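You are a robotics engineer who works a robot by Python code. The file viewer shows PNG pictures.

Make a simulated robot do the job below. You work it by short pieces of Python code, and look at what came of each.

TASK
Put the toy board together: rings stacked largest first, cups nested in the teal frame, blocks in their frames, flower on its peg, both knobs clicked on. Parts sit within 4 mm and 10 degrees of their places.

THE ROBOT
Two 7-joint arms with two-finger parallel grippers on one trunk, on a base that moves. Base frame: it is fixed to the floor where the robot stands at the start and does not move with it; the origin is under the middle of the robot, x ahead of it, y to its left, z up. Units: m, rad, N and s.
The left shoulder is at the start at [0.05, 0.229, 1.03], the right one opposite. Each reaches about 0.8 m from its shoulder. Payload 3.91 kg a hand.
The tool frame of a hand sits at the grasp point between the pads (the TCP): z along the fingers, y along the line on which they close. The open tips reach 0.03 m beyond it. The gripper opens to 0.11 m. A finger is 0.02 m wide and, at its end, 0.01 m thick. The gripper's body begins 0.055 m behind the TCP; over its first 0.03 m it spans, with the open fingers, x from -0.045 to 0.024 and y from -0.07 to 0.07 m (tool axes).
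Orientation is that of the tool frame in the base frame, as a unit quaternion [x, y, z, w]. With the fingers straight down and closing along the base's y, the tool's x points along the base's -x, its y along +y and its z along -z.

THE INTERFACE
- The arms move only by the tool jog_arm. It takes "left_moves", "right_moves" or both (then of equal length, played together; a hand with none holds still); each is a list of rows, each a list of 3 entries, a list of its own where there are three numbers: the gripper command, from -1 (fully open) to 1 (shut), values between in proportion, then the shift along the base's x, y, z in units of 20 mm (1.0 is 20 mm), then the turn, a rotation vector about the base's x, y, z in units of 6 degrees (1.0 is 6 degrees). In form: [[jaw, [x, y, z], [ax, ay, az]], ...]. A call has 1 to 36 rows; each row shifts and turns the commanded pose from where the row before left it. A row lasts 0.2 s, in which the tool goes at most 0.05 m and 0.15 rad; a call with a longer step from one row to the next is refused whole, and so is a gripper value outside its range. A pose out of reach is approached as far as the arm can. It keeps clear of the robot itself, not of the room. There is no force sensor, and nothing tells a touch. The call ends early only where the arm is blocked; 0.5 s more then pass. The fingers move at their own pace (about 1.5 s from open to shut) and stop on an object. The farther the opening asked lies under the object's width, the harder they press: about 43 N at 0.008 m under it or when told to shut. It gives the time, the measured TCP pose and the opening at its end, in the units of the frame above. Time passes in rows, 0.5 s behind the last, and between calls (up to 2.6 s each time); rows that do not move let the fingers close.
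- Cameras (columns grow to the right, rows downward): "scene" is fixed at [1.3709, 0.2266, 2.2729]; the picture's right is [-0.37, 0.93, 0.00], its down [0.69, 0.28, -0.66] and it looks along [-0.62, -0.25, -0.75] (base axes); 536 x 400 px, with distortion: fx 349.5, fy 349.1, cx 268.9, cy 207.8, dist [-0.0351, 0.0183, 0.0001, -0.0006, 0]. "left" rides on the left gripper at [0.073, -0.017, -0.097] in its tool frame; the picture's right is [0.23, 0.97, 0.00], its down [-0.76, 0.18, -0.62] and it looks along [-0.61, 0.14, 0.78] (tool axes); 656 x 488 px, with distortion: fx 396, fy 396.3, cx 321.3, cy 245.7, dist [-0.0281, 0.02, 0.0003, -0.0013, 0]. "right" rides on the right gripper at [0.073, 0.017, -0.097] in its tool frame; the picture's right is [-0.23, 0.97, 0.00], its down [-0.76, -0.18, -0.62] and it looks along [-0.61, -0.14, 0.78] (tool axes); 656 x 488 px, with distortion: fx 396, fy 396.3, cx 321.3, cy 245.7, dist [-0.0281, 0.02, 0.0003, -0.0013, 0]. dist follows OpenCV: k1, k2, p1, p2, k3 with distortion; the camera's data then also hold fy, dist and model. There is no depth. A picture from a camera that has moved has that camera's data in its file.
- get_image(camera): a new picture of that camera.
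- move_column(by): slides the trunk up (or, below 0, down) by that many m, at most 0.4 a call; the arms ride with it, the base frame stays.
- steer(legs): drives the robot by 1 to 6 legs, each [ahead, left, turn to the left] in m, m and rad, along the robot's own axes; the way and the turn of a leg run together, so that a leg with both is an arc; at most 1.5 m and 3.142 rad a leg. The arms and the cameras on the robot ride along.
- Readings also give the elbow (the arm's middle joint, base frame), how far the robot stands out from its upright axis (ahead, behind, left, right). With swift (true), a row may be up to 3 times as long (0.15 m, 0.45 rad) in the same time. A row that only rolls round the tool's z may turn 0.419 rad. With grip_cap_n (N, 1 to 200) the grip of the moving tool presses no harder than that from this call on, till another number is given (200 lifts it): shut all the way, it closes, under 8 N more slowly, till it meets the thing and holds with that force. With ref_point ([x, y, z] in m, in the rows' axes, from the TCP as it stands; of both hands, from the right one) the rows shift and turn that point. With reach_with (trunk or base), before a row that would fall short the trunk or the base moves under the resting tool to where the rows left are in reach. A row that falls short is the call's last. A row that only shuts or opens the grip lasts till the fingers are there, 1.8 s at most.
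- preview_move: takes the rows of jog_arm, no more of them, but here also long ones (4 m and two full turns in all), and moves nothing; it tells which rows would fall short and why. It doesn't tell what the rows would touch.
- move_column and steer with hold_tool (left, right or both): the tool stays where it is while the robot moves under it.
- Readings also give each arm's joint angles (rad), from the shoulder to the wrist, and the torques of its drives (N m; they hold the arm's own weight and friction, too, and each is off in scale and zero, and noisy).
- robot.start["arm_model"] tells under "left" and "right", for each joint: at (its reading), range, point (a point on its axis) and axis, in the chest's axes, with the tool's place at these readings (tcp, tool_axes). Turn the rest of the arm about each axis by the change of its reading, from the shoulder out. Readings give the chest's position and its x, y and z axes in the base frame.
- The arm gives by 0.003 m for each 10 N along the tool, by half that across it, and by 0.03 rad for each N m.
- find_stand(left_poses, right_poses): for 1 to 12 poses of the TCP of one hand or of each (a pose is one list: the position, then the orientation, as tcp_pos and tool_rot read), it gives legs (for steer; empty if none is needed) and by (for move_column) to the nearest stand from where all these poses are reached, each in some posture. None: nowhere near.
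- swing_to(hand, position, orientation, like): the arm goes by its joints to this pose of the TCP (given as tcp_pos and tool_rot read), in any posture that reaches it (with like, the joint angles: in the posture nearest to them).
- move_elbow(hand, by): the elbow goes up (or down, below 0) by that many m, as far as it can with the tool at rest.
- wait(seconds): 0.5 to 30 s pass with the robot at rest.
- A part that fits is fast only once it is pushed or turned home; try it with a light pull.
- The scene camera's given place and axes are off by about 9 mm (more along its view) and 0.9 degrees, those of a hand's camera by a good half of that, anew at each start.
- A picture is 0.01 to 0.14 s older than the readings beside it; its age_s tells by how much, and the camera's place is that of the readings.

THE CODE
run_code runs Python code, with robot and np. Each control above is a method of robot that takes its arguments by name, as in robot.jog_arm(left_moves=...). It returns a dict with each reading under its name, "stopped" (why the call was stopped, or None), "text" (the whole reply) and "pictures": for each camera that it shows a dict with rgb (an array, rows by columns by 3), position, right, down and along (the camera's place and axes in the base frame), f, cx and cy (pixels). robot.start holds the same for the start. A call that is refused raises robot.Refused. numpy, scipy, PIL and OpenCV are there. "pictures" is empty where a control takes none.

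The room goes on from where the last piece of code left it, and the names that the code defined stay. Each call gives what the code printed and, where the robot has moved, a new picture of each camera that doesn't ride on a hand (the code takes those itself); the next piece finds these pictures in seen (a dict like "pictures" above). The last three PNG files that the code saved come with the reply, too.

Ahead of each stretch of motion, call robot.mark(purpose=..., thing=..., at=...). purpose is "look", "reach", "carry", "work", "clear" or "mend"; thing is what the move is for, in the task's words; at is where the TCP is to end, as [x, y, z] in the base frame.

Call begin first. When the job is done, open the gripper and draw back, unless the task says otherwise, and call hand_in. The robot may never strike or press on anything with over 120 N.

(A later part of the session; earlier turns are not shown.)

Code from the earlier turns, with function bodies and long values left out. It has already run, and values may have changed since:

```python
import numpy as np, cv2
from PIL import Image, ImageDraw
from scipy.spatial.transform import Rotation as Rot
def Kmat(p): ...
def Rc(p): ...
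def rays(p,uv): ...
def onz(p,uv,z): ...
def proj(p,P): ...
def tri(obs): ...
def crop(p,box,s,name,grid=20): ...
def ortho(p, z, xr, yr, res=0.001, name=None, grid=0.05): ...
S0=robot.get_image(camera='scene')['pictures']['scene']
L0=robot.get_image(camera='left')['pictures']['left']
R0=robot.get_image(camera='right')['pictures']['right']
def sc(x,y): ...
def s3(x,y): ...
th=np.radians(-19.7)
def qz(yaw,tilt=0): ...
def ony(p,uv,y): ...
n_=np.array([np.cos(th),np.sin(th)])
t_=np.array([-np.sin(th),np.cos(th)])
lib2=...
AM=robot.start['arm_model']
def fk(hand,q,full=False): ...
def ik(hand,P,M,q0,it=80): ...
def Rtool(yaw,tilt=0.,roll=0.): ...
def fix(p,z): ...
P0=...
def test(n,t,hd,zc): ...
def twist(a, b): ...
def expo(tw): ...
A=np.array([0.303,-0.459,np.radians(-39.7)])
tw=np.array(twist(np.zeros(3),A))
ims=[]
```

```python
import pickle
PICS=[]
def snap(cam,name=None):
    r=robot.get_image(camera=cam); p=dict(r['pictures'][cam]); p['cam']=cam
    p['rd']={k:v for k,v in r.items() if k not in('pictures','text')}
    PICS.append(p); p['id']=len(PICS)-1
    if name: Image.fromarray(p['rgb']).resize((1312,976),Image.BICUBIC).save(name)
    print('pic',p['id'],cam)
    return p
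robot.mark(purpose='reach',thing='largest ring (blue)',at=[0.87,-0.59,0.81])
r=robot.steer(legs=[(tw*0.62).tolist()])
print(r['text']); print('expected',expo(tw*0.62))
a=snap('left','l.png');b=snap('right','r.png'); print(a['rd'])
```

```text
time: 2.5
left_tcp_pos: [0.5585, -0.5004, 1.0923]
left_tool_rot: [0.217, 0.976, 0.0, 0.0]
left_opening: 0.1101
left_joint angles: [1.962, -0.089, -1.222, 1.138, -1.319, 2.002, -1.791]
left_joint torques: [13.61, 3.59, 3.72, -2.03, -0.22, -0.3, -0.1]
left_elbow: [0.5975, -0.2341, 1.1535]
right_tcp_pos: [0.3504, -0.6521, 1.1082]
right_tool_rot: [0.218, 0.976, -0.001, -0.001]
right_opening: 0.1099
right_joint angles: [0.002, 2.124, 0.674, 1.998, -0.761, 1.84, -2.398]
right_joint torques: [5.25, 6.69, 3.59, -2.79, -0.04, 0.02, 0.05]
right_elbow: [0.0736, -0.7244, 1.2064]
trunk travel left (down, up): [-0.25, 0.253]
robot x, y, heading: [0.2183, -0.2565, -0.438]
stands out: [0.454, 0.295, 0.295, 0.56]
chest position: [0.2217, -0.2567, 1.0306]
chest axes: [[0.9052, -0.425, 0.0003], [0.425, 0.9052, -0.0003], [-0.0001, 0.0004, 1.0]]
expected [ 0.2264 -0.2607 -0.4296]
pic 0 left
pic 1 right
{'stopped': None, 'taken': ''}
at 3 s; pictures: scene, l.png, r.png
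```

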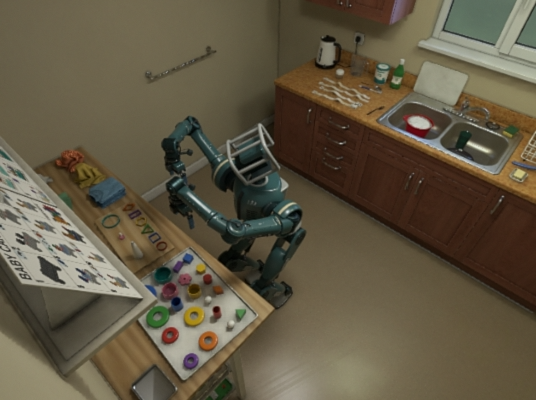

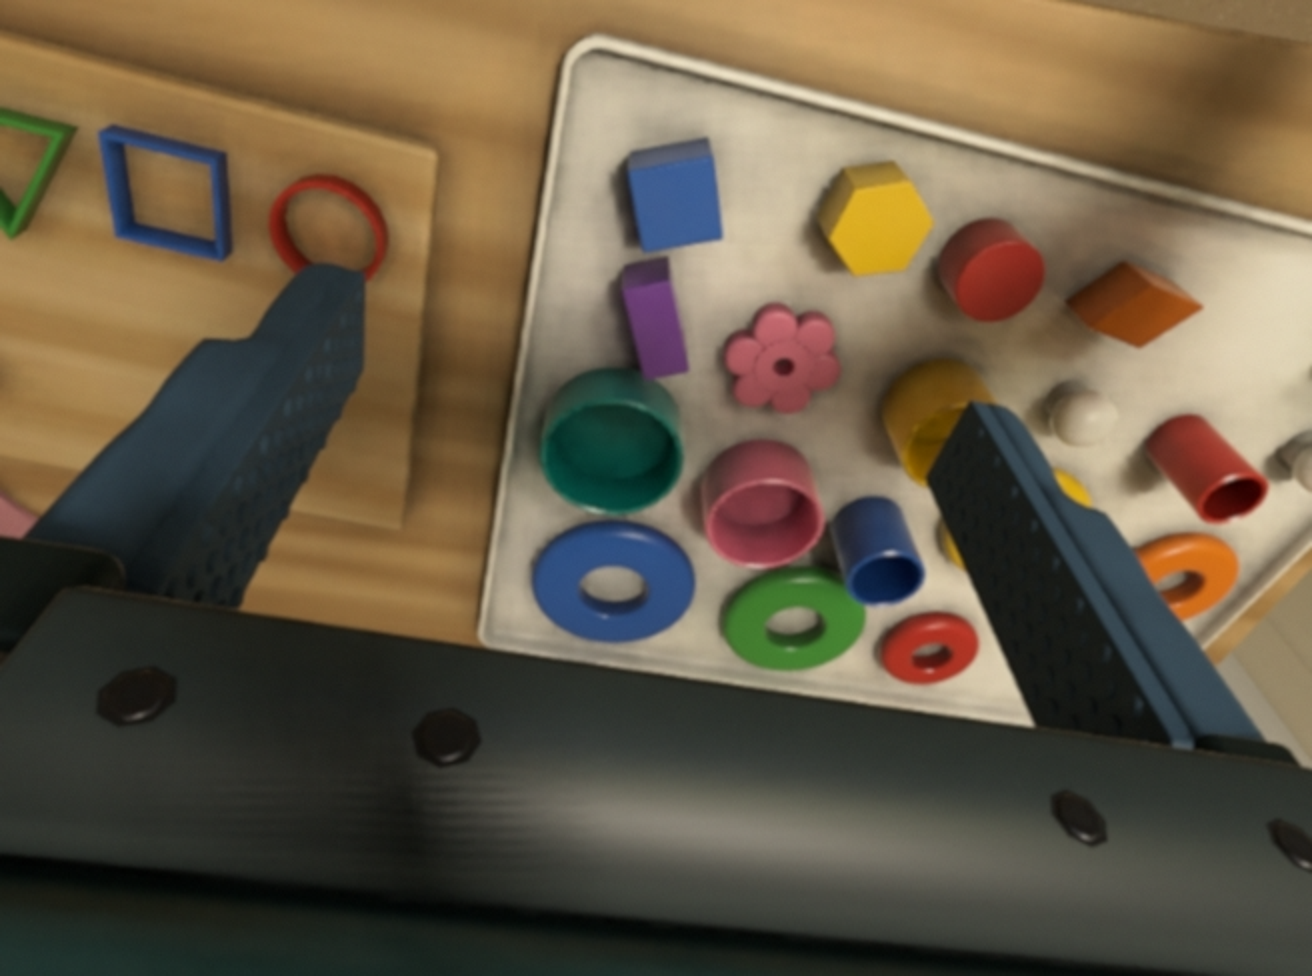

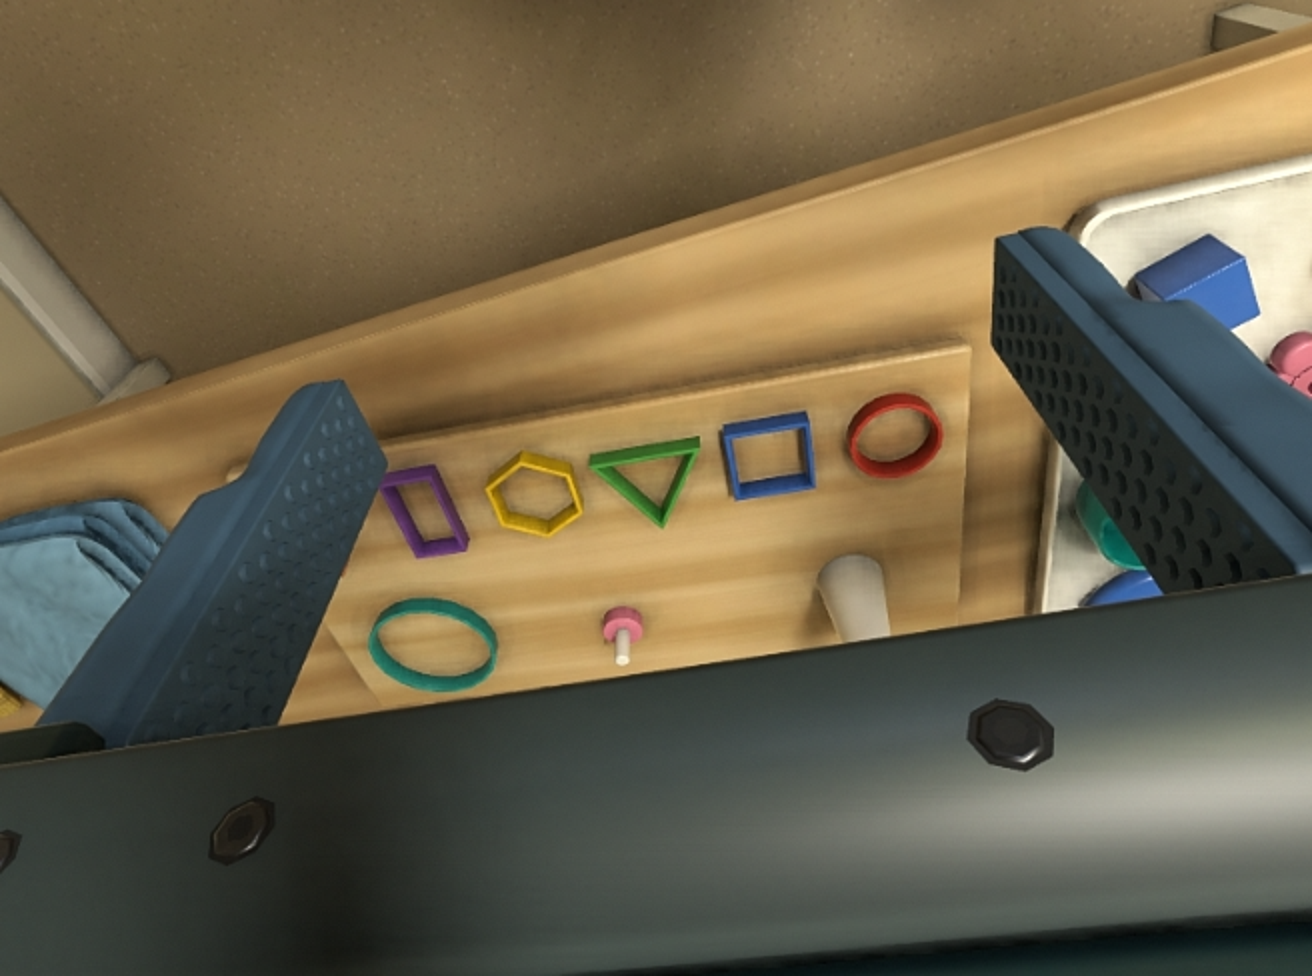

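```python
def h2(x,y): return ((x+.5)/2-.5,(y+.5)/2-.5)
print('board corner',tri([(a,h2(437,155)),(b,h2(971,348))]))
print('tri corner',tri([(a,h2(77,128)),(b,h2(700,446))]))
print('tri tip',tri([(a,h2(11,238)),(b,h2(663,529))]))
print('sq frame',tri([(a,h2(226,261)),(b,h2(816,487))]))
print('sq frame',tri([(a,h2(115,236)),(b,h2(736,501))]))
print('blue blk',tri([(a,h2(722,238)),(b,h2(1260,315))]))
print('blue blk',tri([(a,h2(712,152)),(b,h2(1245,256))]))
print('blue blk base',tri([(a,h2(708,138)),(b,h2(1210,234))]))
for z in (0.77,0.78,0.79):
    e=onz(b,[h2(0,455),h2(1312,50)],z);print(z,e,e[:,:2]@n_)
ortho(a,0.80,(0.5,1.1),(-0.85,-0.1),0.0006,'o.png')
```

```text
board corner (array([ 0.5669, -0.5967,  0.8167]), [array([ 0.2, -0.2]), array([-0.1,  0.2])])
tri corner (array([ 0.5236, -0.7492,  0.8201]), [array([-1.6,  2. ]), array([ 0.5, -1.8])])
tri tip (array([ 0.5586, -0.8045,  0.8266]), [array([-0.4,  0.5]), array([ 0.1, -0.4])])
sq frame (array([ 0.5898, -0.711 ,  0.8266]), [array([-0.2,  0.3]), array([ 0.1, -0.3])])
sq frame (array([ 0.5675, -0.7548,  0.828 ]), [array([-0.3,  0.4]), array([ 0.1, -0.3])])
blue blk (array([ 0.6202, -0.4763,  0.8446]), [array([ 0.8, -0.8]), array([-0.6,  0.9])])
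blue blk (array([ 0.5829, -0.4748,  0.8444]), [array([ 1., -1.]), array([-0.8,  1.1])])
blue blk base (array([ 0.5853, -0.4745,  0.8126]), [array([ 1.3, -1.4]), array([-1. ,  1.5])])
0.77 [[ 0.2652 -1.1474  0.77  ]
 [ 0.5501 -0.3954  0.77  ]] [0.6364 0.6512]
0.78 [[ 0.2658 -1.135   0.78  ]
 [ 0.5442 -0.4003  0.78  ]] [0.6328 0.6473]
0.79 [[ 0.2664 -1.1226  0.79  ]
 [ 0.5382 -0.4052  0.79  ]] [0.6292 0.6433]
at 3 s; pictures: o.png
```

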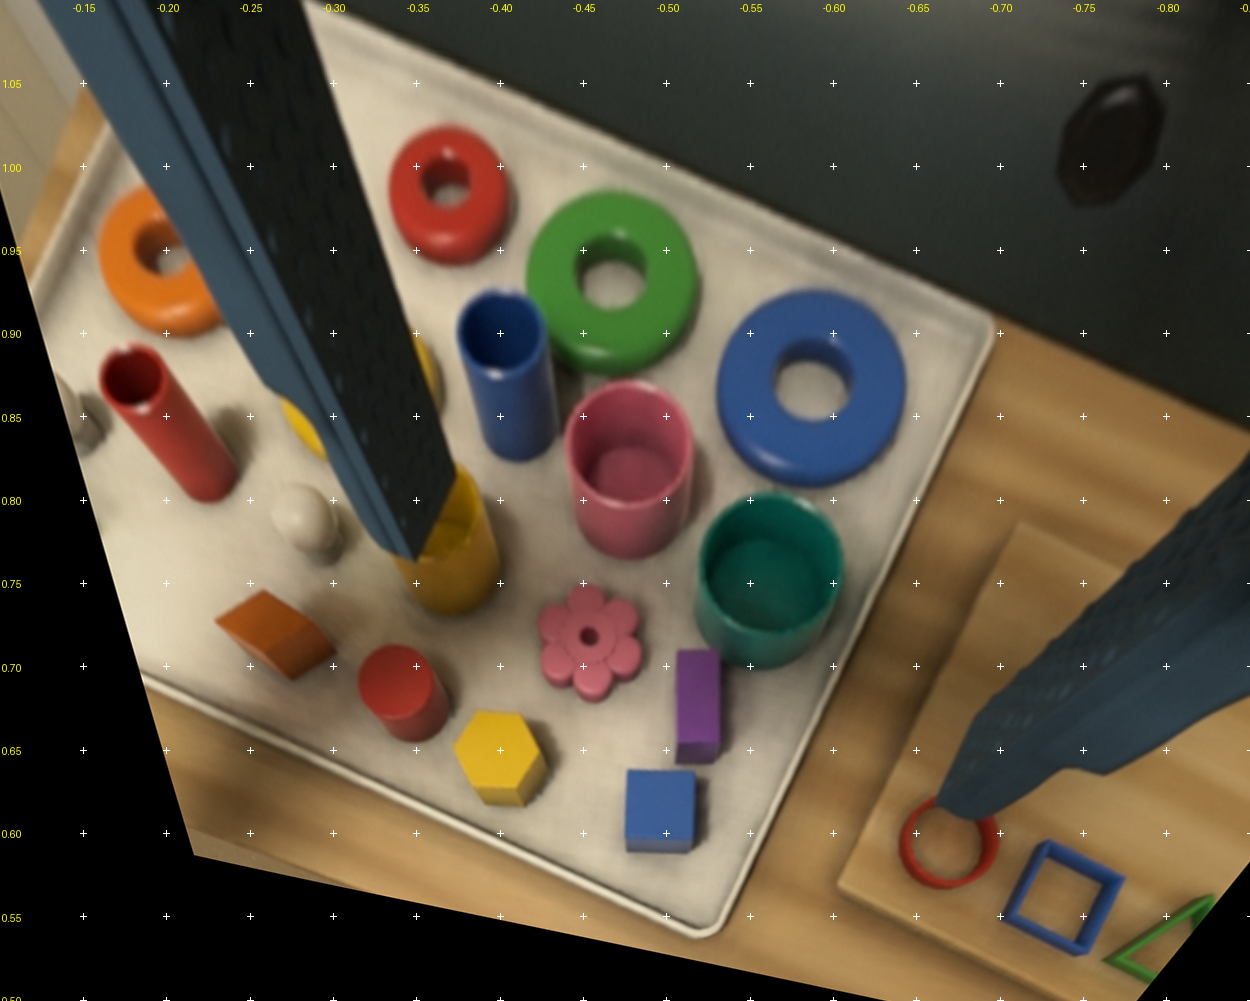

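```python
A=np.array([0.303,-0.44,np.radians(-39.7)])
cur=np.array([0.2217,-0.2567,-0.4388])
r=robot.steer(legs=[twist(cur,A)])
print(r['text'])
a=snap('left','l.png');b=snap('right','r.png')
```

```text
time: 4.5
left_tcp_pos: [0.5682, -0.7588, 1.0926]
left_tool_rot: [0.338, 0.941, -0.001, 0.001]
left_opening: 0.1101
left_joint angles: [1.962, -0.087, -1.222, 1.14, -1.319, 2.0, -1.791]
left_joint torques: [13.81, 3.37, 3.84, -2.56, -0.25, -0.17, -0.11]
left_elbow: [0.6732, -0.51, 1.1531]
right_tcp_pos: [0.3284, -0.8554, 1.1059]
right_tool_rot: [0.339, 0.941, 0.0, 0.0]
right_opening: 0.1099
right_joint angles: [0.002, 2.124, 0.674, 1.998, -0.761, 1.838, -2.398]
right_joint torques: [4.99, 6.53, 3.62, -2.98, 0.02, 0.06, 0.01]
right_elbow: [0.0454, -0.8553, 1.1998]
trunk travel left (down, up): [-0.25, 0.253]
robot x, y, heading: [0.2985, -0.4422, -0.689]
stands out: [0.454, 0.295, 0.295, 0.56]
chest position: [0.3008, -0.4403, 1.0296]
chest axes: [[0.7718, -0.6359, -0.0002], [0.6359, 0.7718, 0.0002], [0.0, -0.0003, 1.0]]
pic 2 left
pic 3 right
at 4 s; pictures: scene, l.png, r.png
```

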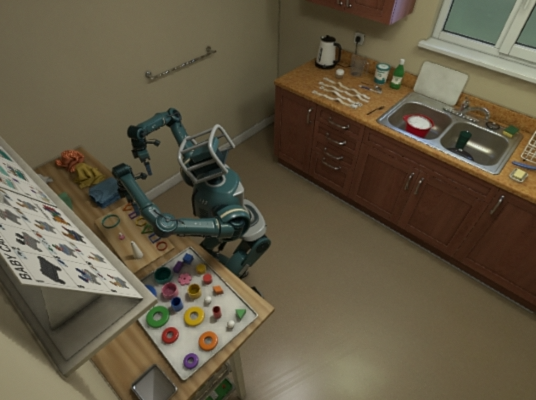

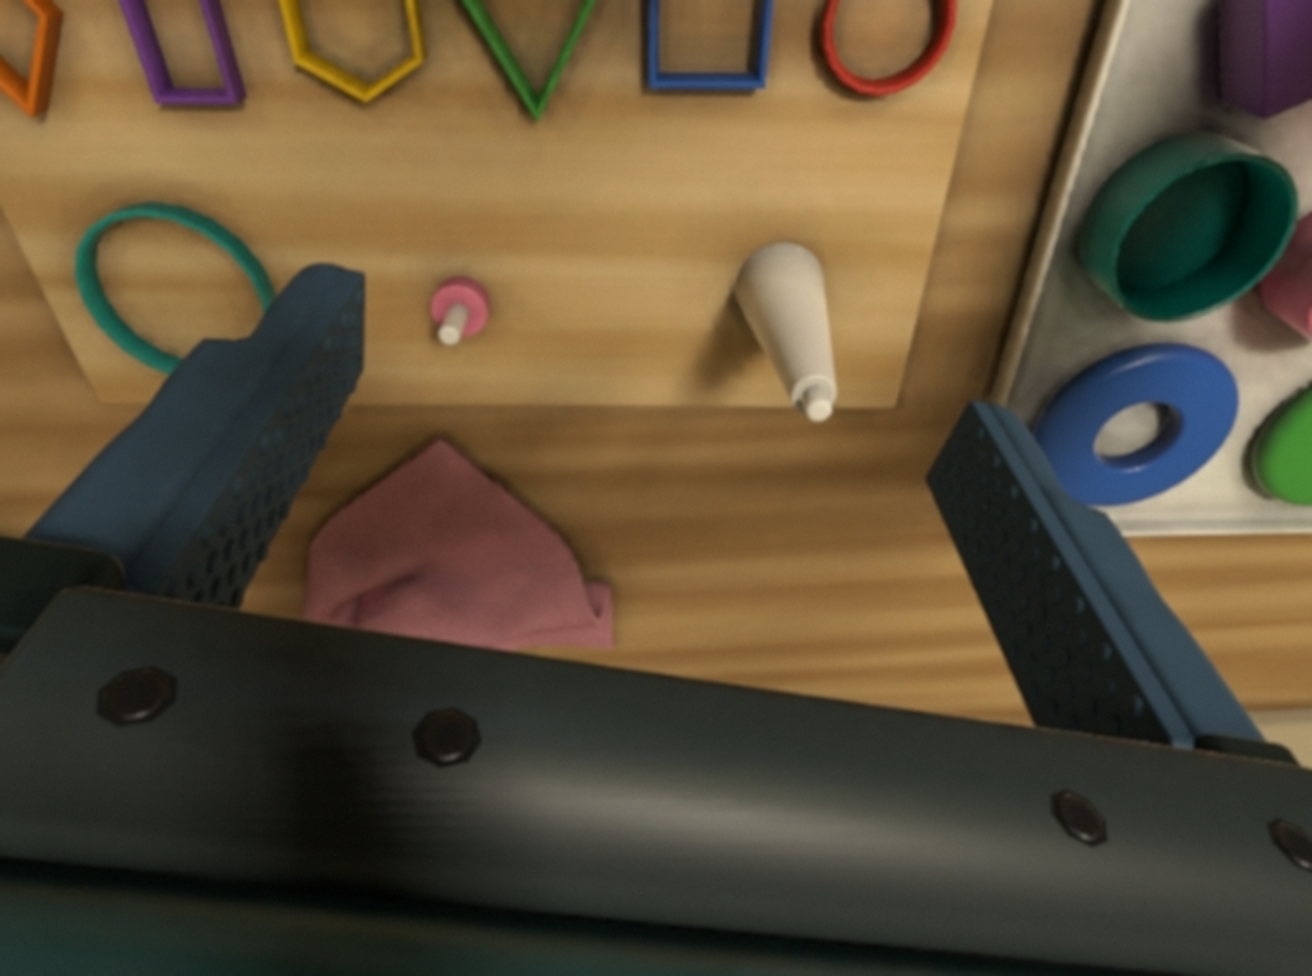

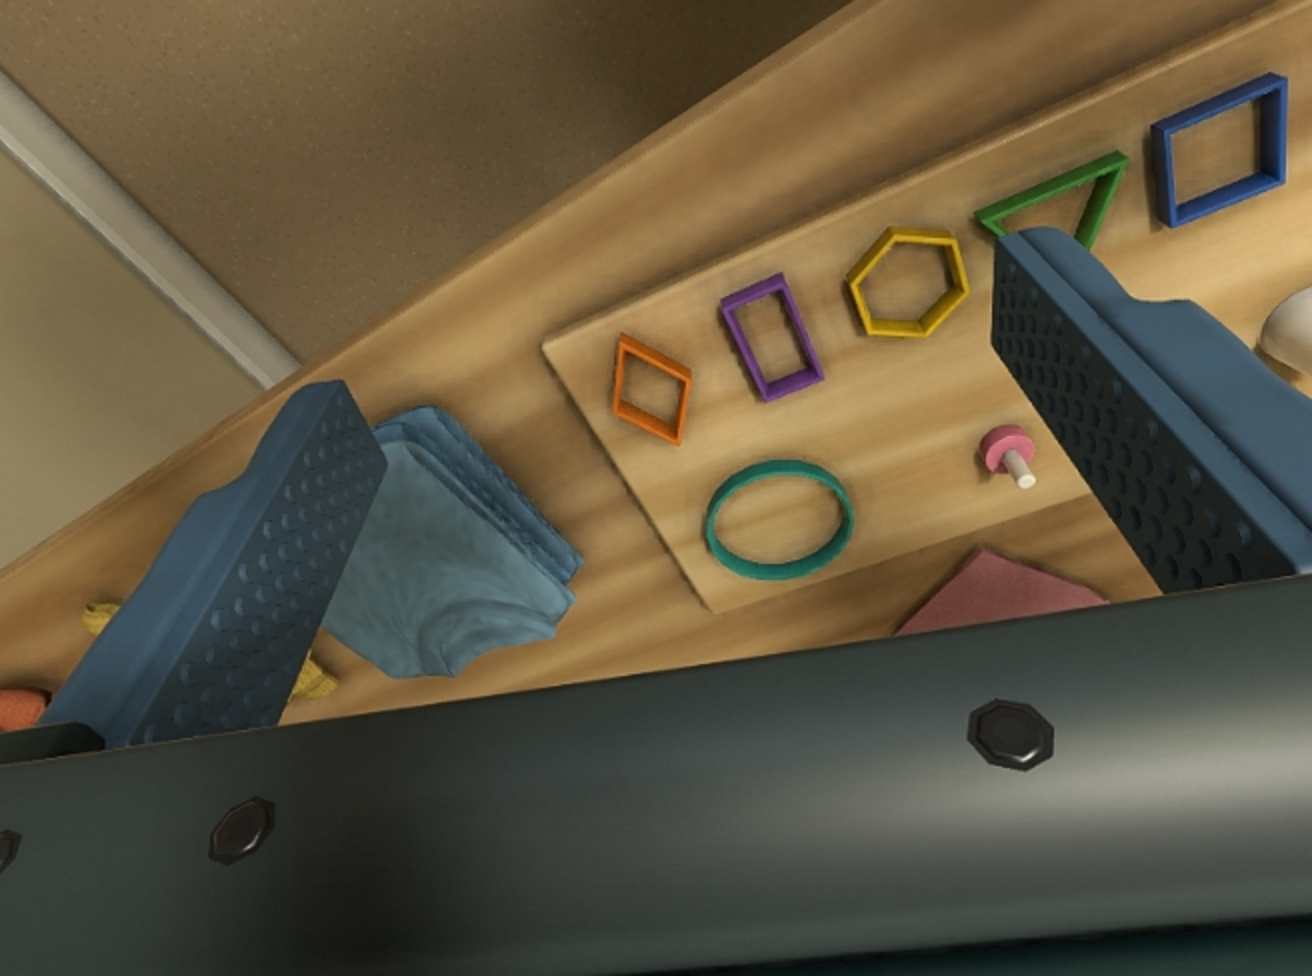

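```python
def tile(ims,name,cols=2):
    w=max(i.size[0] for i in ims);h=max(i.size[1] for i in ims);rows=-(-len(ims)//cols)
    o=Image.new('RGB',(w*cols,h*rows))
    for k,i in enumerate(ims):o.paste(i,((k%cols)*w,(k//cols)*h))
    o.save(name)
def gam(rgb,g=0.6): return (255*(rgb/255.)**g).astype(np.uint8)
NOM={}
def toolpose(p):
    # nominal tool pose from the camera pose in the picture
    s=-1 if p['cam']=='left' else 1
    c=np.array([0.073,s*0.017,-0.097])
    al=np.array([-0.6077,-s*0.1415,0.7815]);al/=np.linalg.norm(al)
    rt=np.array([al[1],-al[0],0]);rt/=np.linalg.norm(rt);dn=np.cross(al,rt)
    M=np.array([rt,dn,al]).T
    Rt=Rc(p)@M.T
    return p['position']-Rt@c,Rt
for p in (a,b): print(toolpose(p))
ims=[]
for p,boxes in ((a,[(130,120,210,200),(440,185,520,265)]),(b,[(130,175,210,255),(475,100,555,180)])):
    P,M=toolpose(p)
    pts=np.array([[x,y,0.03] for x in(-.01,.01) for y in(-.055,.055)])
    print(proj(p,P+pts@M.T))
    for bx in boxes: ims.append(crop(gam(p['rgb']),bx,8,None,10))
tile(ims,'o.png')
crop(a,(350,110,450,220),10,'l.png',10)
```

```text
(array([ 0.5686, -0.7593,  1.0926]), array([[-0.7729,  0.6345,  0.    ],
       [ 0.6345,  0.7729, -0.0002],
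       [-0.0002, -0.0002, -1.    ]]))
(array([ 0.3286, -0.8559,  1.1075]), array([[-0.7703,  0.6377,  0.0019],
       [ 0.6377,  0.7703,  0.0021],
       [-0.0001,  0.0029, -1.    ]]))
[[168.517  183.3142]
 [447.8696 237.5427]
 [168.1808 132.2306]
 [470.1543 196.2565]]
[[194.4119 237.529 ]
 [473.5949 183.4402]
 [171.9881 196.1588]
 [473.8686 132.4608]]
at 4 s; pictures: o.png, l.png
```

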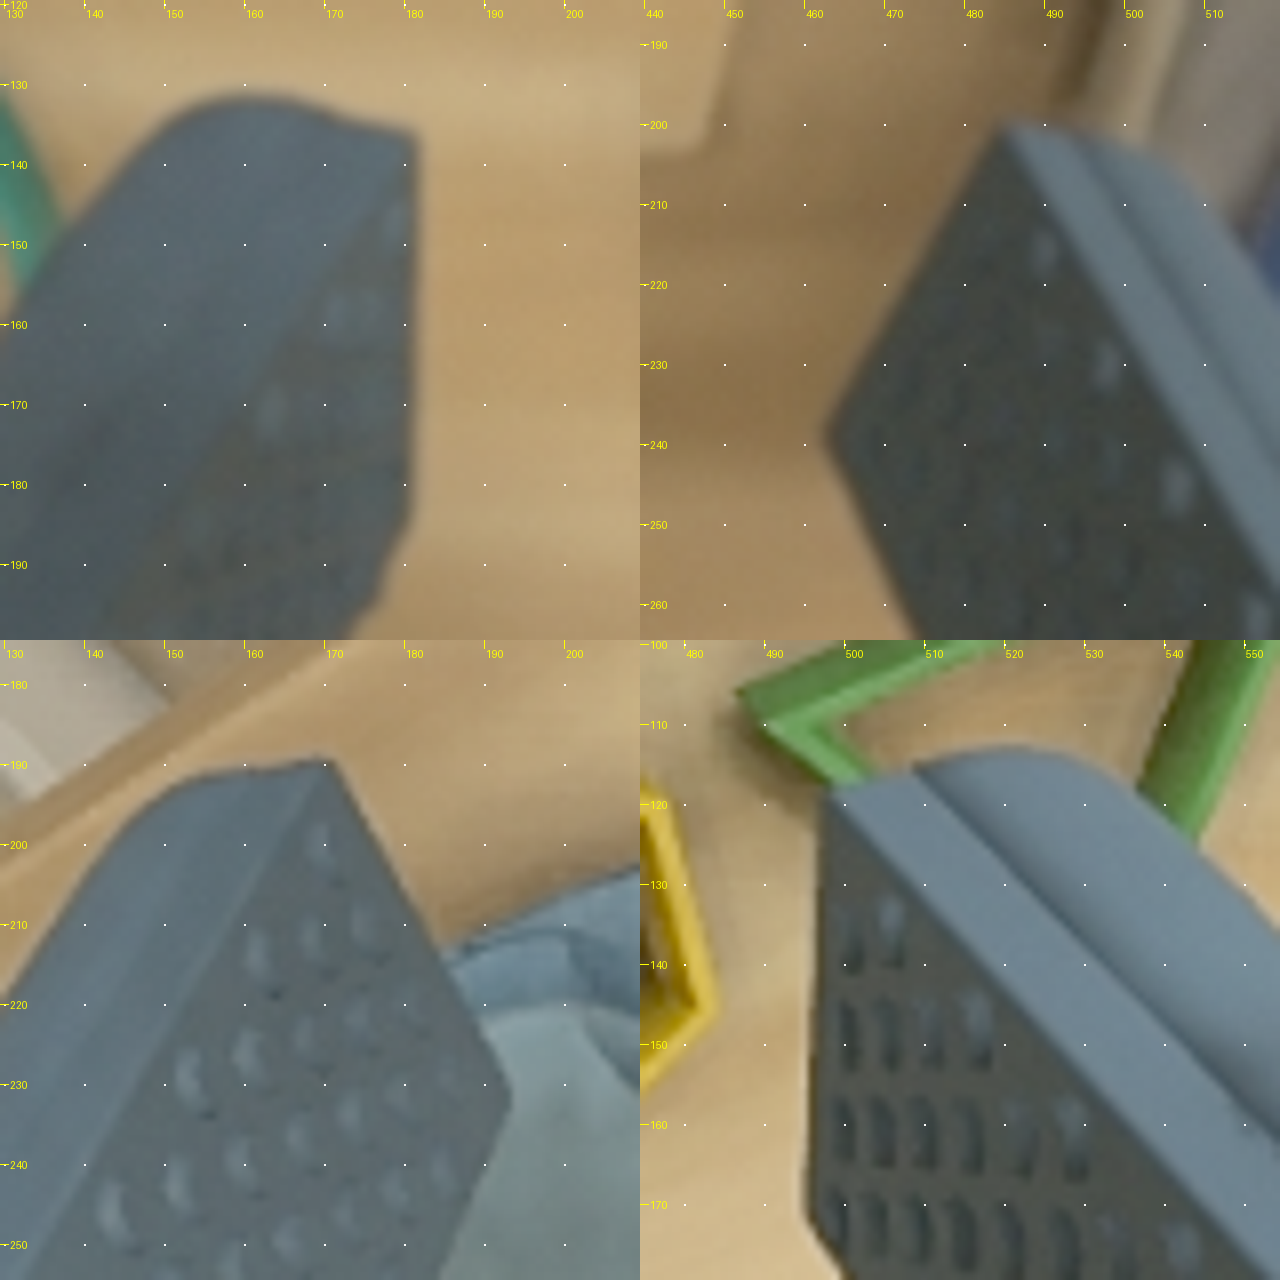

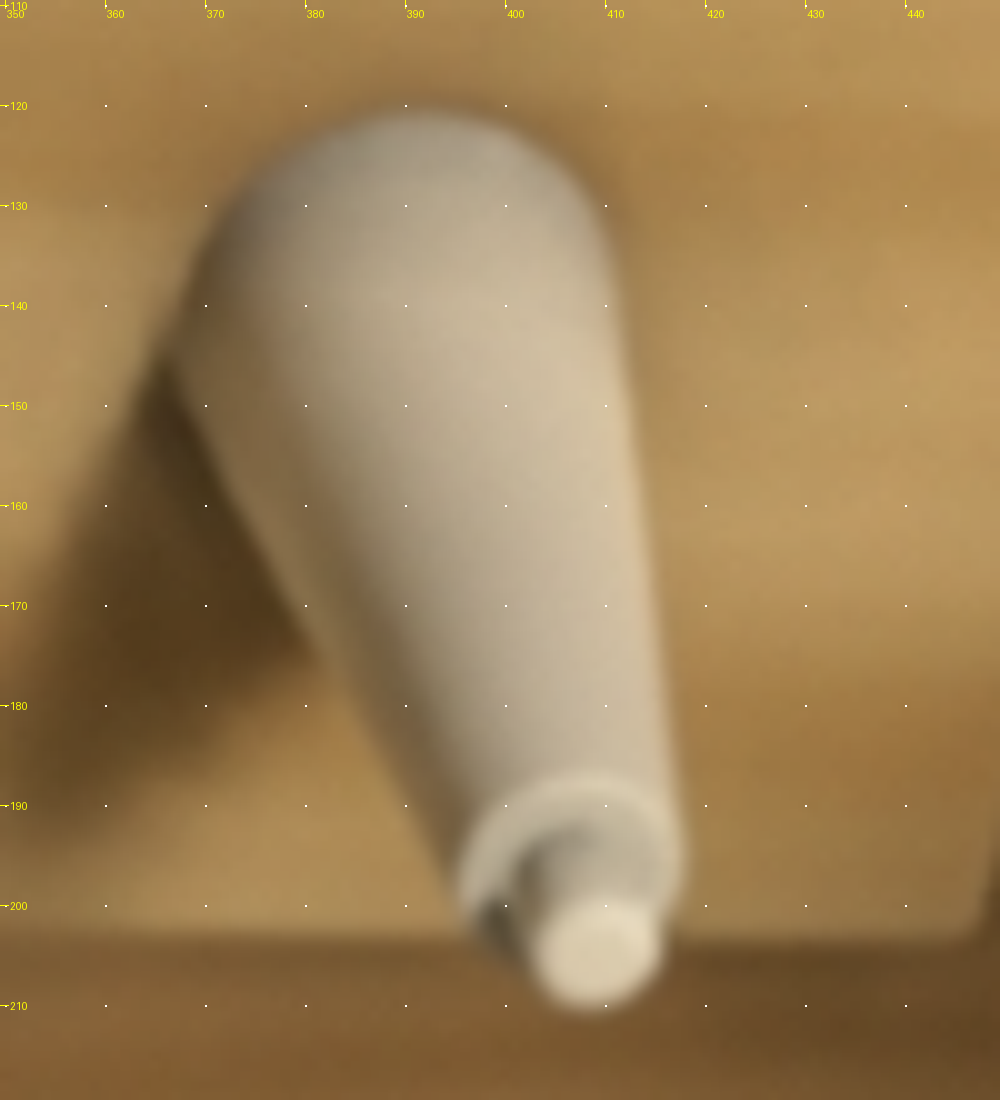

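```python
lib3=r'''
from scipy.ndimage import map_coordinates, gaussian_filter
PV={};PP={}   # values, priors (mean, sigma)
def par(n,v,s):
    PV[n]=float(v);PP[n]=(float(v),float(s));return n
def camnames(p):
    c=p['cam'][0].upper()
    return [c+str(i) for i in range(6)]+['p%d_%d'%(p['id'],i) for i in range(6)]+['s%s_%d'%(p['stand'],i) for i in range(3)]
def regpic(p):
    for i,n in enumerate(camnames(p)):
        if n not in PV: par(n,0,[.005,.005,.008,.008,.008,.008, .0005,.0005,.0005,.001,.001,.001, .002,.002,.002][i])
    if 'R_' not in p: p['R_']=Rc(p); p['tp']=toolpose(p)
def rv(v): return cv2.Rodrigues(np.asarray(v,float))[0]
def camof(p,V=None,rel=False):
    V=V or PV; d=np.array([V[n] for n in camnames(p)])
    R=p['R_']; o=p['position']+R@d[:3]; R=R@rv(d[3:6])
    if not rel:
        T=p['tp'][0]; Q=rv(d[9:12]); o=T+Q@(o-T)+d[6:9]; R=Q@R
        c=np.array([.3,-.5,0]); Q=rv([0,0,d[14]]); o=c+Q@(o-c)+[d[12],d[13],0]; R=Q@R
    return o,R
def cal(p,rel=False):
    o,R=camof(p,None,rel); q=dict(p); q.update(position=o,right=R[:,0],down=R[:,1],along=R[:,2]); return q
def pj(p,o,R,P):
    c=(P-o)@R; x=c[:,0]/c[:,2]; y=c[:,1]/c[:,2]
    k1,k2,p1,p2,k3=p['dist']; r2=x*x+y*y; f=1+k1*r2+k2*r2*r2
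    return np.c_[(x*f+2*p1*x*y+p2*(r2+2*x*x))*p['f']+p['cx'],(y*f+p1*(r2+2*y*y)+2*p2*x*y)*p['fy']+p['cy']]
NA=48; CIR=np.c_[np.cos(np.arange(NA)*2*np.pi/NA),np.sin(np.arange(NA)*2*np.pi/NA)]
def poly(kind,a,b=0,off=0):
    # a = apothem (distance centre to side)
    if kind=='circ': return CIR*(a+off)
    if kind in('sq','tri','hex'):
        n=dict(sq=4,tri=3,hex=6)[kind]; an=np.arange(n)*2*np.pi/n+(np.pi/4 if kind=='sq' else 0)
        return np.c_[np.cos(an),np.sin(an)]*(a+off)/np.cos(np.pi/n)
    if kind=='rect': return np.array([[1,1],[-1,1],[-1,-1],[1,-1.]])*[a+off,b+off]
    if kind=='dia':
        h=a*b/np.hypot(a,b); return np.array([[a,0],[0,b],[-a,0],[0,-b]])*(h+off)/h
def lz(xy,z): return np.c_[xy,np.full(len(xy),z)]
class Obj:
    # loops(v) -> list of loops; sil: list of loop groups (hull), hole: loop group, lines: plain loops
    def __init__(s,name,kind,names,col,shape='circ',rel=False):
        s.name,s.kind,s.names,s.col,s.shape,s.rel=name,kind,names,col,shape,rel
    def deps(s): return [n for n in s.names.values() if isinstance(n,str)]
    def vals(s,V=None):
        V=V or PV; return {k:(V[n] if isinstance(n,str) else n) for k,n in s.names.items()}
    def geo(s,V=None,p=None):
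        v=s.vals(V);k=s.kind;sh=s.shape;g=v.get
        sil=[];hole=[];lines=[]
        if k=='frame':
            O=poly(sh,v['a'],g('b',0),v['w']);I=poly(sh,v['a'],g('b',0))
            L=[lz(O,0),lz(O,v['h']),lz(I,0),lz(I,v['h'])];sil=[[0,1]];hole=[2,3]
        elif k=='block':
            O=poly(sh,v['a'],g('b',0));L=[lz(O,0),lz(O,v['h'])];sil=[[0,1]]
        elif k=='cone':
            L=[lz(CIR*v['r0'],0),lz(CIR*v['r1'],v['h']),lz(CIR*v['r2'],v['h']),lz(CIR*v['r2'],v['h2'])];sil=[[0,1],[2,3]]
        elif k=='ring':
            h=v['h'];an=np.linspace(-np.pi/2,np.pi/2,13)
            L=[lz(CIR*(v['R']-v['c']*(1-np.cos(t))),h/2+h/2*np.sin(t)) for t in an]
            L+=[lz(CIR*(v['r']+v['ci']*(1-np.cos(t))),h/2+h/2*np.sin(t)) for t in an]
            sil=[list(range(13))];hole=list(range(13,26))
        elif k=='cup':
            L=[lz(CIR*g('a0',v['a']),0),lz(CIR*v['a'],v['h'])];sil=[[0,1]]
        elif k=='custom':
            L,sil,hole,lines=s.fn(v)
        R=rv([g('rx',0),g('ry',0),0])@rv([0,0,g('yaw',0)]);t=np.array([v['x'],v['y'],v['z']])
        if s.rel:   # frame: TCP origin, x = -tool x, y = tool y, z = -tool z
            T,M=p['tp'];M=M@np.diag([-1,1,-1.]);t=T+M@t;R=M@R
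        return [l@R.T+t for l in L],sil,hole,lines
def inside(polyuv,q,m=0.):
    pl=polyuv.astype(np.float32).reshape(-1,1,2)
    return np.array([cv2.pointPolygonTest(pl,(float(x),float(y)),True)>m for x,y in q],bool)
def hullidx(uv):
    return cv2.convexHull(uv.astype(np.float32),returnPoints=False).ravel()
def samples(ob,p,step=3.,parts='shl'):
    o,R=camof(p,None,ob.rel);L,sil,hole,lines=ob.geo(None,p)
    off=np.cumsum([0]+[len(l) for l in L]);X=np.vstack(L);uv=pj(p,o,R,X);out=[]
    def walk(idx,sign):
        a=uv[idx];b=np.roll(a,-1,0);ln=np.linalg.norm(b-a,axis=1);cs=np.r_[0,np.cumsum(ln)]
        s=np.arange(step/2,cs[-1],step);k=np.searchsorted(cs,s)-1;t=(s-cs[k])/ln[k]
        d=(b-a)[k]/ln[k,None];ar=np.sum(a[:,0]*b[:,1]-a[:,1]*b[:,0])
        n=np.c_[d[:,1],-d[:,0]]*np.sign(ar)*(sign or 1);q=a[k]+(b-a)[k]*t[:,None]
        keep=np.ones(len(k),bool)
        if ob.shape!='circ': keep=(t*ln[k]>2)&((1-t)*ln[k]>2)
        return np.c_[idx[k],np.roll(idx,-1)[k],t,q,n,np.full(len(k),sign)][keep]
    hs=[]
    for gp in sil:
        idx=np.concatenate([np.arange(off[i],off[i+1]) for i in gp]);hs.append(idx[hullidx(uv[idx])])
    if 's' in parts:
      for i,h in enumerate(hs):
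        S=walk(h,1)
        for j,h2 in enumerate(hs):
            if j!=i and len(S): S=S[~inside(uv[h2],S[:,3:5],-1.)]
        out.append(S)
    if 'h' in parts:
      for i in hole:
        S=walk(np.arange(off[i],off[i+1]),-1)
        for j in hole:
            if j!=i and len(S): S=S[inside(uv[off[j]:off[j+1]],S[:,3:5],-0.02)]
        out.append(S)
    if 'l' in parts:
      for i in lines: out.append(walk(np.arange(off[i],off[i+1]),0))
    return (np.vstack(out) if out else np.zeros((0,8))),[uv[h] for h in hs]
BODY=dict(left=[(0,262),(62,272),(64,294),(520,358),(656,362),(656,488),(0,488)],right=[(0,358),(52,358),(55,370),(656,282),(656,488),(0,488)])
def gripmask(p):
    m=np.zeros((488,656),np.uint8);cv2.fillPoly(m,[np.array(BODY[p['cam']],np.int32)],1)
    o,R=camof(p,None,True);T,M=p['tp'];w=p['open']/2;zt=PV.get('ztip',0.03)
    for s in(-1,1):
        for prof in ([(0,zt),(0.008,zt),(0.011,zt-.005),(0.012,-.01),(0,-.01)],[(0,0.003),(0.018,0.003),(0.02,-.055),(0,-.055)]):
            P=np.array([[x,s*(w+y),z] for x in(-.0102,.0102) for y,z in prof]);uv=pj(p,o,R,T+P@M.T)
            cv2.fillConvexPoly(m,np.round(uv[hullidx(uv)]).astype(np.int32),1)
    return cv2.dilate(m,np.ones((7,7),np.uint8))>0
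def feat(p):
    if 'F' not in p:
        f=gaussian_filter(p['rgb'].astype(np.float32),(0.6,0.6,0));p['F']=f;p['C']=f/(f.sum(2,keepdims=True)+12)
    return p['F'],p['C']
def chroma(c): c=np.array(c,float);return c/(c.sum()+12)
def search(ob,p,rng=5,occ=(),parts='shl',excl=(),step=3.):
    S,_=samples(ob,p,step,parts);F,C=feat(p);gm=gripmask(p)
    if len(S):
        q=S[:,3:5];S=S[(q[:,0]>3)&(q[:,0]<652)&(q[:,1]>3)&(q[:,1]<484)]
    if len(S):
        q=S[:,3:5];S=S[~gm[q[:,1].round().astype(int),q[:,0].round().astype(int)]]
    for o2 in occ:
        for h in samples(o2,p,50,'')[1]:
            if len(S): S=S[~inside(h,S[:,3:5],-3)]
    for (x0,y0,x1,y1) in excl:
        q=S[:,3:5];S=S[~((q[:,0]>x0)&(q[:,0]<x1)&(q[:,1]>y0)&(q[:,1]<y1))]
    if not len(S): return None
    ts=np.arange(-rng-2,rng+2.01,.25);q=S[:,3:5];n=S[:,5:7];tg=np.c_[-n[:,1],n[:,0]]
    def prof(I):
        r=0
        for e in(-1,0,1):
            xy=q[:,None]+n[:,None]*ts[None,:,None]+tg[:,None]*e
            r=r+np.stack([map_coordinates(I[...,c],[xy[...,1],xy[...,0]],order=1,mode='nearest') for c in range(3)],-1)/3
        return r
    pf=prof(F);pc=prof(C)
    gf=np.zeros(pf.shape[:2]);gf[:,3:-3]=np.linalg.norm(pf[:,6:]-pf[:,:-6],axis=2)
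    w=np.exp(-.5*(ts/(rng*.9))**2)*(np.abs(ts)<=rng)
    if ob.col is not None:
        c0=chroma(ob.col);D=np.linalg.norm(pc-c0,axis=2)
        gd=np.zeros_like(D);gd[:,4:-4]=D[:,8:]-D[:,:-8]
        sc=np.where(S[:,7:8]==0,gf/300,gd*np.exp(-np.roll(D,6,1)/0.25))
        thr=getattr(ob,'thr',0.012)
    else: sc=gf/300;thr=0.015
    k=np.argmax(sc*w,1);ok=sc[np.arange(len(k)),k]>thr;T=np.zeros(len(k))
    for i in range(len(k)):
        lo,hi=max(k[i]-6,3),min(k[i]+7,len(ts)-3);j=lo+np.argmax(gf[i,lo:hi])
        if j in(lo,hi-1): T[i]=ts[k[i]];ok[i]&=abs(ts[k[i]])<rng;continue
        a_,b_,c_=gf[i,j-1:j+2];T[i]=ts[j]+.25*.5*(a_-c_)/(a_-2*b_+c_-1e-9)
    S=S[ok];T=T[ok]
    if len(S)<3: return None
    return dict(i=S[:,0].astype(int),j=S[:,1].astype(int),t=S[:,2:3],q=S[:,3:5]+S[:,5:7]*T[:,None],n=S[:,5:7])
class EObs:
    def __init__(s,ob,p,sig=0.4,**kw): s.ob,s.p,s.kw,s.sig=ob,p,kw,sig;s.E=None
    def deps(s): return s.ob.deps()+camnames(s.p)[:6 if s.ob.rel else 15]
    def update(s,rng): s.E=search(s.ob,s.p,rng,**s.kw)
    def res(s,V):
        E=s.E
        if E is None: return np.zeros(0)
        X=np.vstack(s.ob.geo(V,s.p)[0]);P=X[E['i']]*(1-E['t'])+X[E['j']]*E['t']
        o,R=camof(s.p,V,s.ob.rel);return np.sum((pj(s.p,o,R,P)-E['q'])*E['n'],1)
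    def w(s,r,c): return 1/(1+(r/c)**2)/(s.sig**2*max(1,len(r)/10))
class PObs:
    def __init__(s,fn,names,p,uv,sig=0.7,rel=False): s.fn,s.names,s.p,s.uv,s.sig,s.rel=fn,names,p,np.array(uv,float).reshape(-1,2),sig,rel
    def deps(s): return list(s.names)+camnames(s.p)[:6 if s.rel else 15]
    def update(s,rng): pass
    def res(s,V):
        o,R=camof(s.p,V,s.rel);return (pj(s.p,o,R,np.array(s.fn(V,s.p),float).reshape(-1,3))-s.uv).ravel()
    def w(s,r,c): return 1/(1+(r/(6*c))**2)/s.sig**2
SD={}
def solve(obs,free=None,rngs=(6,4,3,2.5),inner=3):
    names=sorted({n for o in obs for n in o.deps() if (free is None or free(n)) and PP[n][1]>0});ix={n:i for i,n in enumerate(names)}
    for rng in rngs:
        if rng:
            for o in obs:o.update(rng)
        for it in range(inner):
            H=np.diag([1/PP[n][1]**2 for n in names]);g=np.array([(PV[n]-PP[n][0])/PP[n][1]**2 for n in names])
            for o in obs:
                r=o.res(PV)
                if not len(r):continue
                ds=[n for n in dict.fromkeys(o.deps()) if n in ix];J=np.zeros((len(r),len(ds)))
                if not ds: continue
                for k,n in enumerate(ds):
                    v=PV[n];PV[n]=v+1e-6;J[:,k]=(o.res(PV)-r)/1e-6;PV[n]=v
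                w=o.w(r,max(0.6,(rng or 2)/4));I=[ix[n] for n in ds]
                H[np.ix_(I,I)]+=J.T@(J*w[:,None]);g[I]+=J.T@(w*r)
            d=-np.linalg.solve(H,g)
            for n in names:PV[n]+=d[ix[n]]
    sd=np.sqrt(np.diag(np.linalg.inv(H)))
    for n in names:SD[n]=sd[ix[n]]
def show(ob):
    print('%-9s'%ob.name,' '.join('%s=%.1f(%.1f)'%(k,*[(np.degrees(x) if k in('yaw','rx','ry') else x*1000) for x in(PV[n],SD.get(n,0))]) for k,n in ob.names.items() if isinstance(n,str)))
def report(obs):
    print(' | '.join('%s@%d n%d %.2f'%(o.ob.name if hasattr(o,'ob') else 'pt',o.p['id'],len(r),np.median(np.abs(r)) if len(r) else 0) for o in obs for r in[o.res(PV)]))
def overlay(p,obs,name=None,box=(0,0,656,400),s=2,objs=(),g=1.,grid=0):
    im=crop(gam(p['rgb'],g),box,s,None,grid);d=ImageDraw.Draw(im)
    f=lambda q:((q[0]-box[0]+.5)*s,(q[1]-box[1]+.5)*s)
    for ob in list(objs)+[o.ob for o in obs if hasattr(o,'ob') and o.p is p]:
        for q in samples(ob,p,max(1.,4./s))[0][:,3:5]:
            x,y=f(q);d.rectangle([x-.5,y-.5,x+.5,y+.5],fill=(255,255,255))
    for o in obs:
        if hasattr(o,'ob') and o.p is p and o.E is not None:
            for q in o.E['q']:
                x,y=f(q);d.rectangle([x-.5,y-.5,x+.5,y+.5],fill=(0,0,0))
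    if name: im.save(name)
    return im
def mk(name,kind,col,shape='circ',rel=False,**kw):
    names={}
    for k,v in kw.items():
        names[k]=par(name+'.'+k,*v) if isinstance(v,tuple) else v
    o=Obj(name,kind,names,col,shape,rel);OB[name]=o;return o
OB={}
'''
open('lib3.py','w').write(lib3); exec(lib3)
for p,st in zip(PICS,'MMAA'): p['stand']=st;p['open']=0.11;regpic(p)
PP['sA_0']=PP['sA_1']=PP['sA_2']=(0,0)
par('ztip',0.03,0.002);par('fw',0.01,0.0005)
def tipfn(V,p):
    T,M=p['tp'];return T+np.array([[x*V['fw'],y*p['open']/2,V['ztip']] for x in(-1,1) for y in(-1,1)])@M.T
TIP=[PObs(tipfn,['ztip','fw'],PICS[2],[(181.0,184.5),(462.2,239.0),(181.7,135.8),(484.8,199.0)],0.7,True),
     PObs(tipfn,['ztip','fw'],PICS[3],[(193.7,232.0),(494.8,171.3),(170.7,188.8),(496.8,118.2)],0.7,True)]
PT=[]
def addpt(name,lst,sig=1.):
    X,_=tri([(cal(PICS[i]),uv) for i,uv in lst]);ns=[par('%s.%s'%(name,k),v,0.1) for k,v in zip('xyz',X)]
    for i,uv in lst: PT.append(PObs(lambda V,p,ns=ns:[V[n] for n in ns],ns,PICS[i],uv,sig))
for nm,l in dict(bc=[(0,(437,155)),(1,(971,348))],bc2=[(0,(402,528)),(2,(896,407))],bc3=[(2,(96,401)),(3,(715,614))],tt=[(0,(11,238)),(1,(663,529)),(2,(537,124))],
  sq1=[(0,(226,261)),(1,(816,487)),(2,(764,89)),(3,(1286,182))],sq2=[(0,(115,236)),(1,(736,501)),(2,(651,89)),(3,(1171,228))],
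  pegtop=[(1,(622,660)),(2,(449,335)),(3,(1026,481))],hx=[(1,(546,537)),(2,(366,103)),(3,(924,337))],pu=[(1,(468,550)),(2,(242,105)),(3,(824,379))],pu2=[(1,(421,558)),(2,(160,104)),(3,(767,402))],
  di=[(2,(37,119)),(3,(680,446))],bb=[(0,(722,238)),(1,(1260,315))],bb2=[(0,(712,152)),(1,(1245,256))]).items():
    addpt(nm,[(i,h2(*uv)) for i,uv in l])
solve(TIP+PT,rngs=(40,10,0,0))
report(TIP+PT)
def pcam():
    for c in 'LR': print(c,np.array([PV[c+str(i)] for i in range(6)])*1000,np.array([SD.get(c+str(i),0) for i in range(6)])*1000)
    print('ztip',PV['ztip'],PV['fw'],{n:round(v*1000,1) for n,v in PV.items() if n[0]=='s' and n[2]=='_'})
pcam()
for nm in 'bc bc2 bc3 tt sq1 sq2 pegtop hx pu pu2 di bb bb2'.split(): print(nm,np.array([PV[nm+'.'+k] for k in 'xyz']))
for c in ('left','right'):
  for k in range(2):
    p=robot.get_image(camera=c)['pictures'][c];print(c,p['position'],p['along'])
```

```text
pt@2 n8 0.11 | pt@3 n8 0.07 | pt@0 n2 0.30 | pt@1 n2 0.32 | pt@0 n2 0.03 | pt@2 n2 0.03 | pt@2 n2 0.34 | pt@3 n2 0.38 | pt@0 n2 0.12 | pt@1 n2 0.20 | pt@2 n2 0.10 | pt@0 n2 0.50 | pt@1 n2 0.48 | pt@2 n2 0.78 | pt@3 n2 0.53 | pt@0 n2 0.07 | pt@1 n2 0.23 | pt@2 n2 0.26 | pt@3 n2 0.17 | pt@1 n2 0.20 | pt@2 n2 0.07 | pt@3 n2 0.16 | pt@1 n2 0.50 | pt@2 n2 0.25 | pt@3 n2 0.31 | pt@1 n2 0.13 | pt@2 n2 0.41 | pt@3 n2 0.38 | pt@1 n2 0.67 | pt@2 n2 0.24 | pt@3 n2 0.28 | pt@2 n2 0.07 | pt@3 n2 0.08 | pt@0 n2 0.29 | pt@1 n2 0.27 | pt@0 n2 0.38 | pt@1 n2 0.36
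L [-4.3423 -1.1777  0.9291 -3.3993 -4.9249  1.1658] [0.8269 1.3846 1.4728 5.773  4.8905 2.0898]
R [-2.21    2.1319 10.1034  0.6643 -6.6274  0.6992] [0.6601 1.2747 1.459  4.4432 3.988  2.1228]
ztip 0.029537209394241804 0.009545122231803541 {'sM_0': np.float64(0.7), 'sM_1': np.float64(-0.2), 'sM_2': np.float64(0.1), 'sA_0': 0.0, 'sA_1': 0.0, 'sA_2': 0.0}
bc [ 0.5682 -0.6051  0.8124]
bc2 [ 0.778  -0.7106  0.8117]
bc3 [ 0.572  -1.1026  0.8205]
tt [ 0.5578 -0.8106  0.8265]
sq1 [ 0.5887 -0.7176  0.827 ]
sq2 [ 0.5668 -0.7609  0.8279]
pegtop [ 0.6151 -0.8902  0.8527]
hx [ 0.5181 -0.8712  0.8262]
pu [ 0.4955 -0.9204  0.824 ]
pu2 [ 0.4797 -0.9492  0.8263]
di [ 0.4603 -1.002   0.8255]
bb [ 0.6247 -0.484   0.8356]
bb2 [ 0.5862 -0.4826  0.8368]
left [ 0.5014 -0.7261  1.1896] [ 0.5595 -0.2764 -0.7814]
left [ 0.5014 -0.7261  1.1896] [ 0.5595 -0.2764 -0.7814]
right [ 0.283  -0.7965  1.2045] [ 0.3794 -0.4948 -0.7818]
right [ 0.283  -0.7965  1.2045] [ 0.3794 -0.4948 -0.7818]
at 4 s; pictures: none, as the robot has not moved
```

```python
by=np.radians(-26.7)
par('zb',0.816,0.02);par('fh',0.01,0.005);par('fwid',0.004,0.002);par('byaw',by,0.05);par('zt',0.806,0.02)
COL=dict(red=(170,45,30),blue=(50,80,140),green=(65,125,35),yellow=(205,155,20),purple=(105,50,115),orange=(200,100,20),teal=(20,115,90),pink=(200,100,105),white=(200,185,160))
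def at(i,uv,z): return onz(cal(PICS[i]),h2(*uv),z)
def XY(P,s=0.02): return dict(x=(P[0],s),y=(P[1],s))
fr=dict(z='zb',h='fh',w='fwid')
mk('f_red','frame',COL['red'],'circ',**XY(at(1,(895,436),.821)),a=(.024,.01),**fr)
mk('f_blue','frame',COL['blue'],'sq',**XY(at(1,(770,456),.821)),a=(.021,.01),yaw=(by,.1),**fr)
mk('f_green','frame',COL['green'],'tri',**XY(at(1,(652,477),.821)),a=(.016,.01),yaw=(by,.1),**fr)
mk('f_yellow','frame',COL['yellow'],'hex',**XY(at(1,(535,495),.821)),a=(.022,.01),yaw=(by,.1),**fr)
mk('f_purple','frame',COL['purple'],'rect',**XY(at(3,(773,337),.821)),a=(.028,.01),b=(.013,.01),yaw=(by,.1),**fr)
mk('f_orange','frame',COL['orange'],'dia',**XY(at(3,(651,390),.821)),a=(.03,.01),b=(.018,.01),yaw=(by,.1),**fr)
mk('f_teal','frame',COL['teal'],'circ',**XY(at(3,(779,520),.821)),a=(.042,.01),**fr)
mk('cone','cone',COL['white'],**XY(at(2,(778,288),.816)),z='zb',r0=(.021,.01),r1=(.008,.005),r2=(.0045,.003),h=(.115,.03),h2=(.128,.03))
mk('peg','cone',COL['pink'],x=(.6151,.02),y=(-.8902,.02),z='zb',r0=(.014,.01),r1='peg.r0',r2=(.0045,.003),h=(.012,.01),h2=(.037,.01))
OB['peg'].col=None
def ring(nm,P,R,r): return mk('r_'+nm,'ring',COL[nm],**XY(P),z='zt',h='rh',R=(R,.01),r=(r,.01),c='rc',ci='rci')
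par('rh',.018,.005);par('rc',.009,.004);par('rci',.004,.003)
ring('blue',at(0,(614,580),.815),.053,.022);ring('green',at(0,(794,617),.815),.048,.02);ring('red',at(0,(930,648),.815),.034,.014);ring('orange',at(0,(1178,577),.815),.039,.016)
EO=[]
for n,ids in dict(f_red=[0,1,2],f_blue=[0,1,2,3],f_green=[0,1,2,3],f_yellow=[1,2,3],f_purple=[1,2,3],f_orange=[2,3],f_teal=[1,2,3],cone=[1,2],peg=[1,2,3],r_blue=[0,2],r_green=[0,2],r_red=[0],r_orange=[0]).items():
    for i in ids: EO.append(EObs(OB[n],PICS[i]))
ims=[overlay(PICS[i],EO,s=1.5) for i in range(4)];tile(ims,'o.png')
```

```text
at 4 s; pictures: o.png
```

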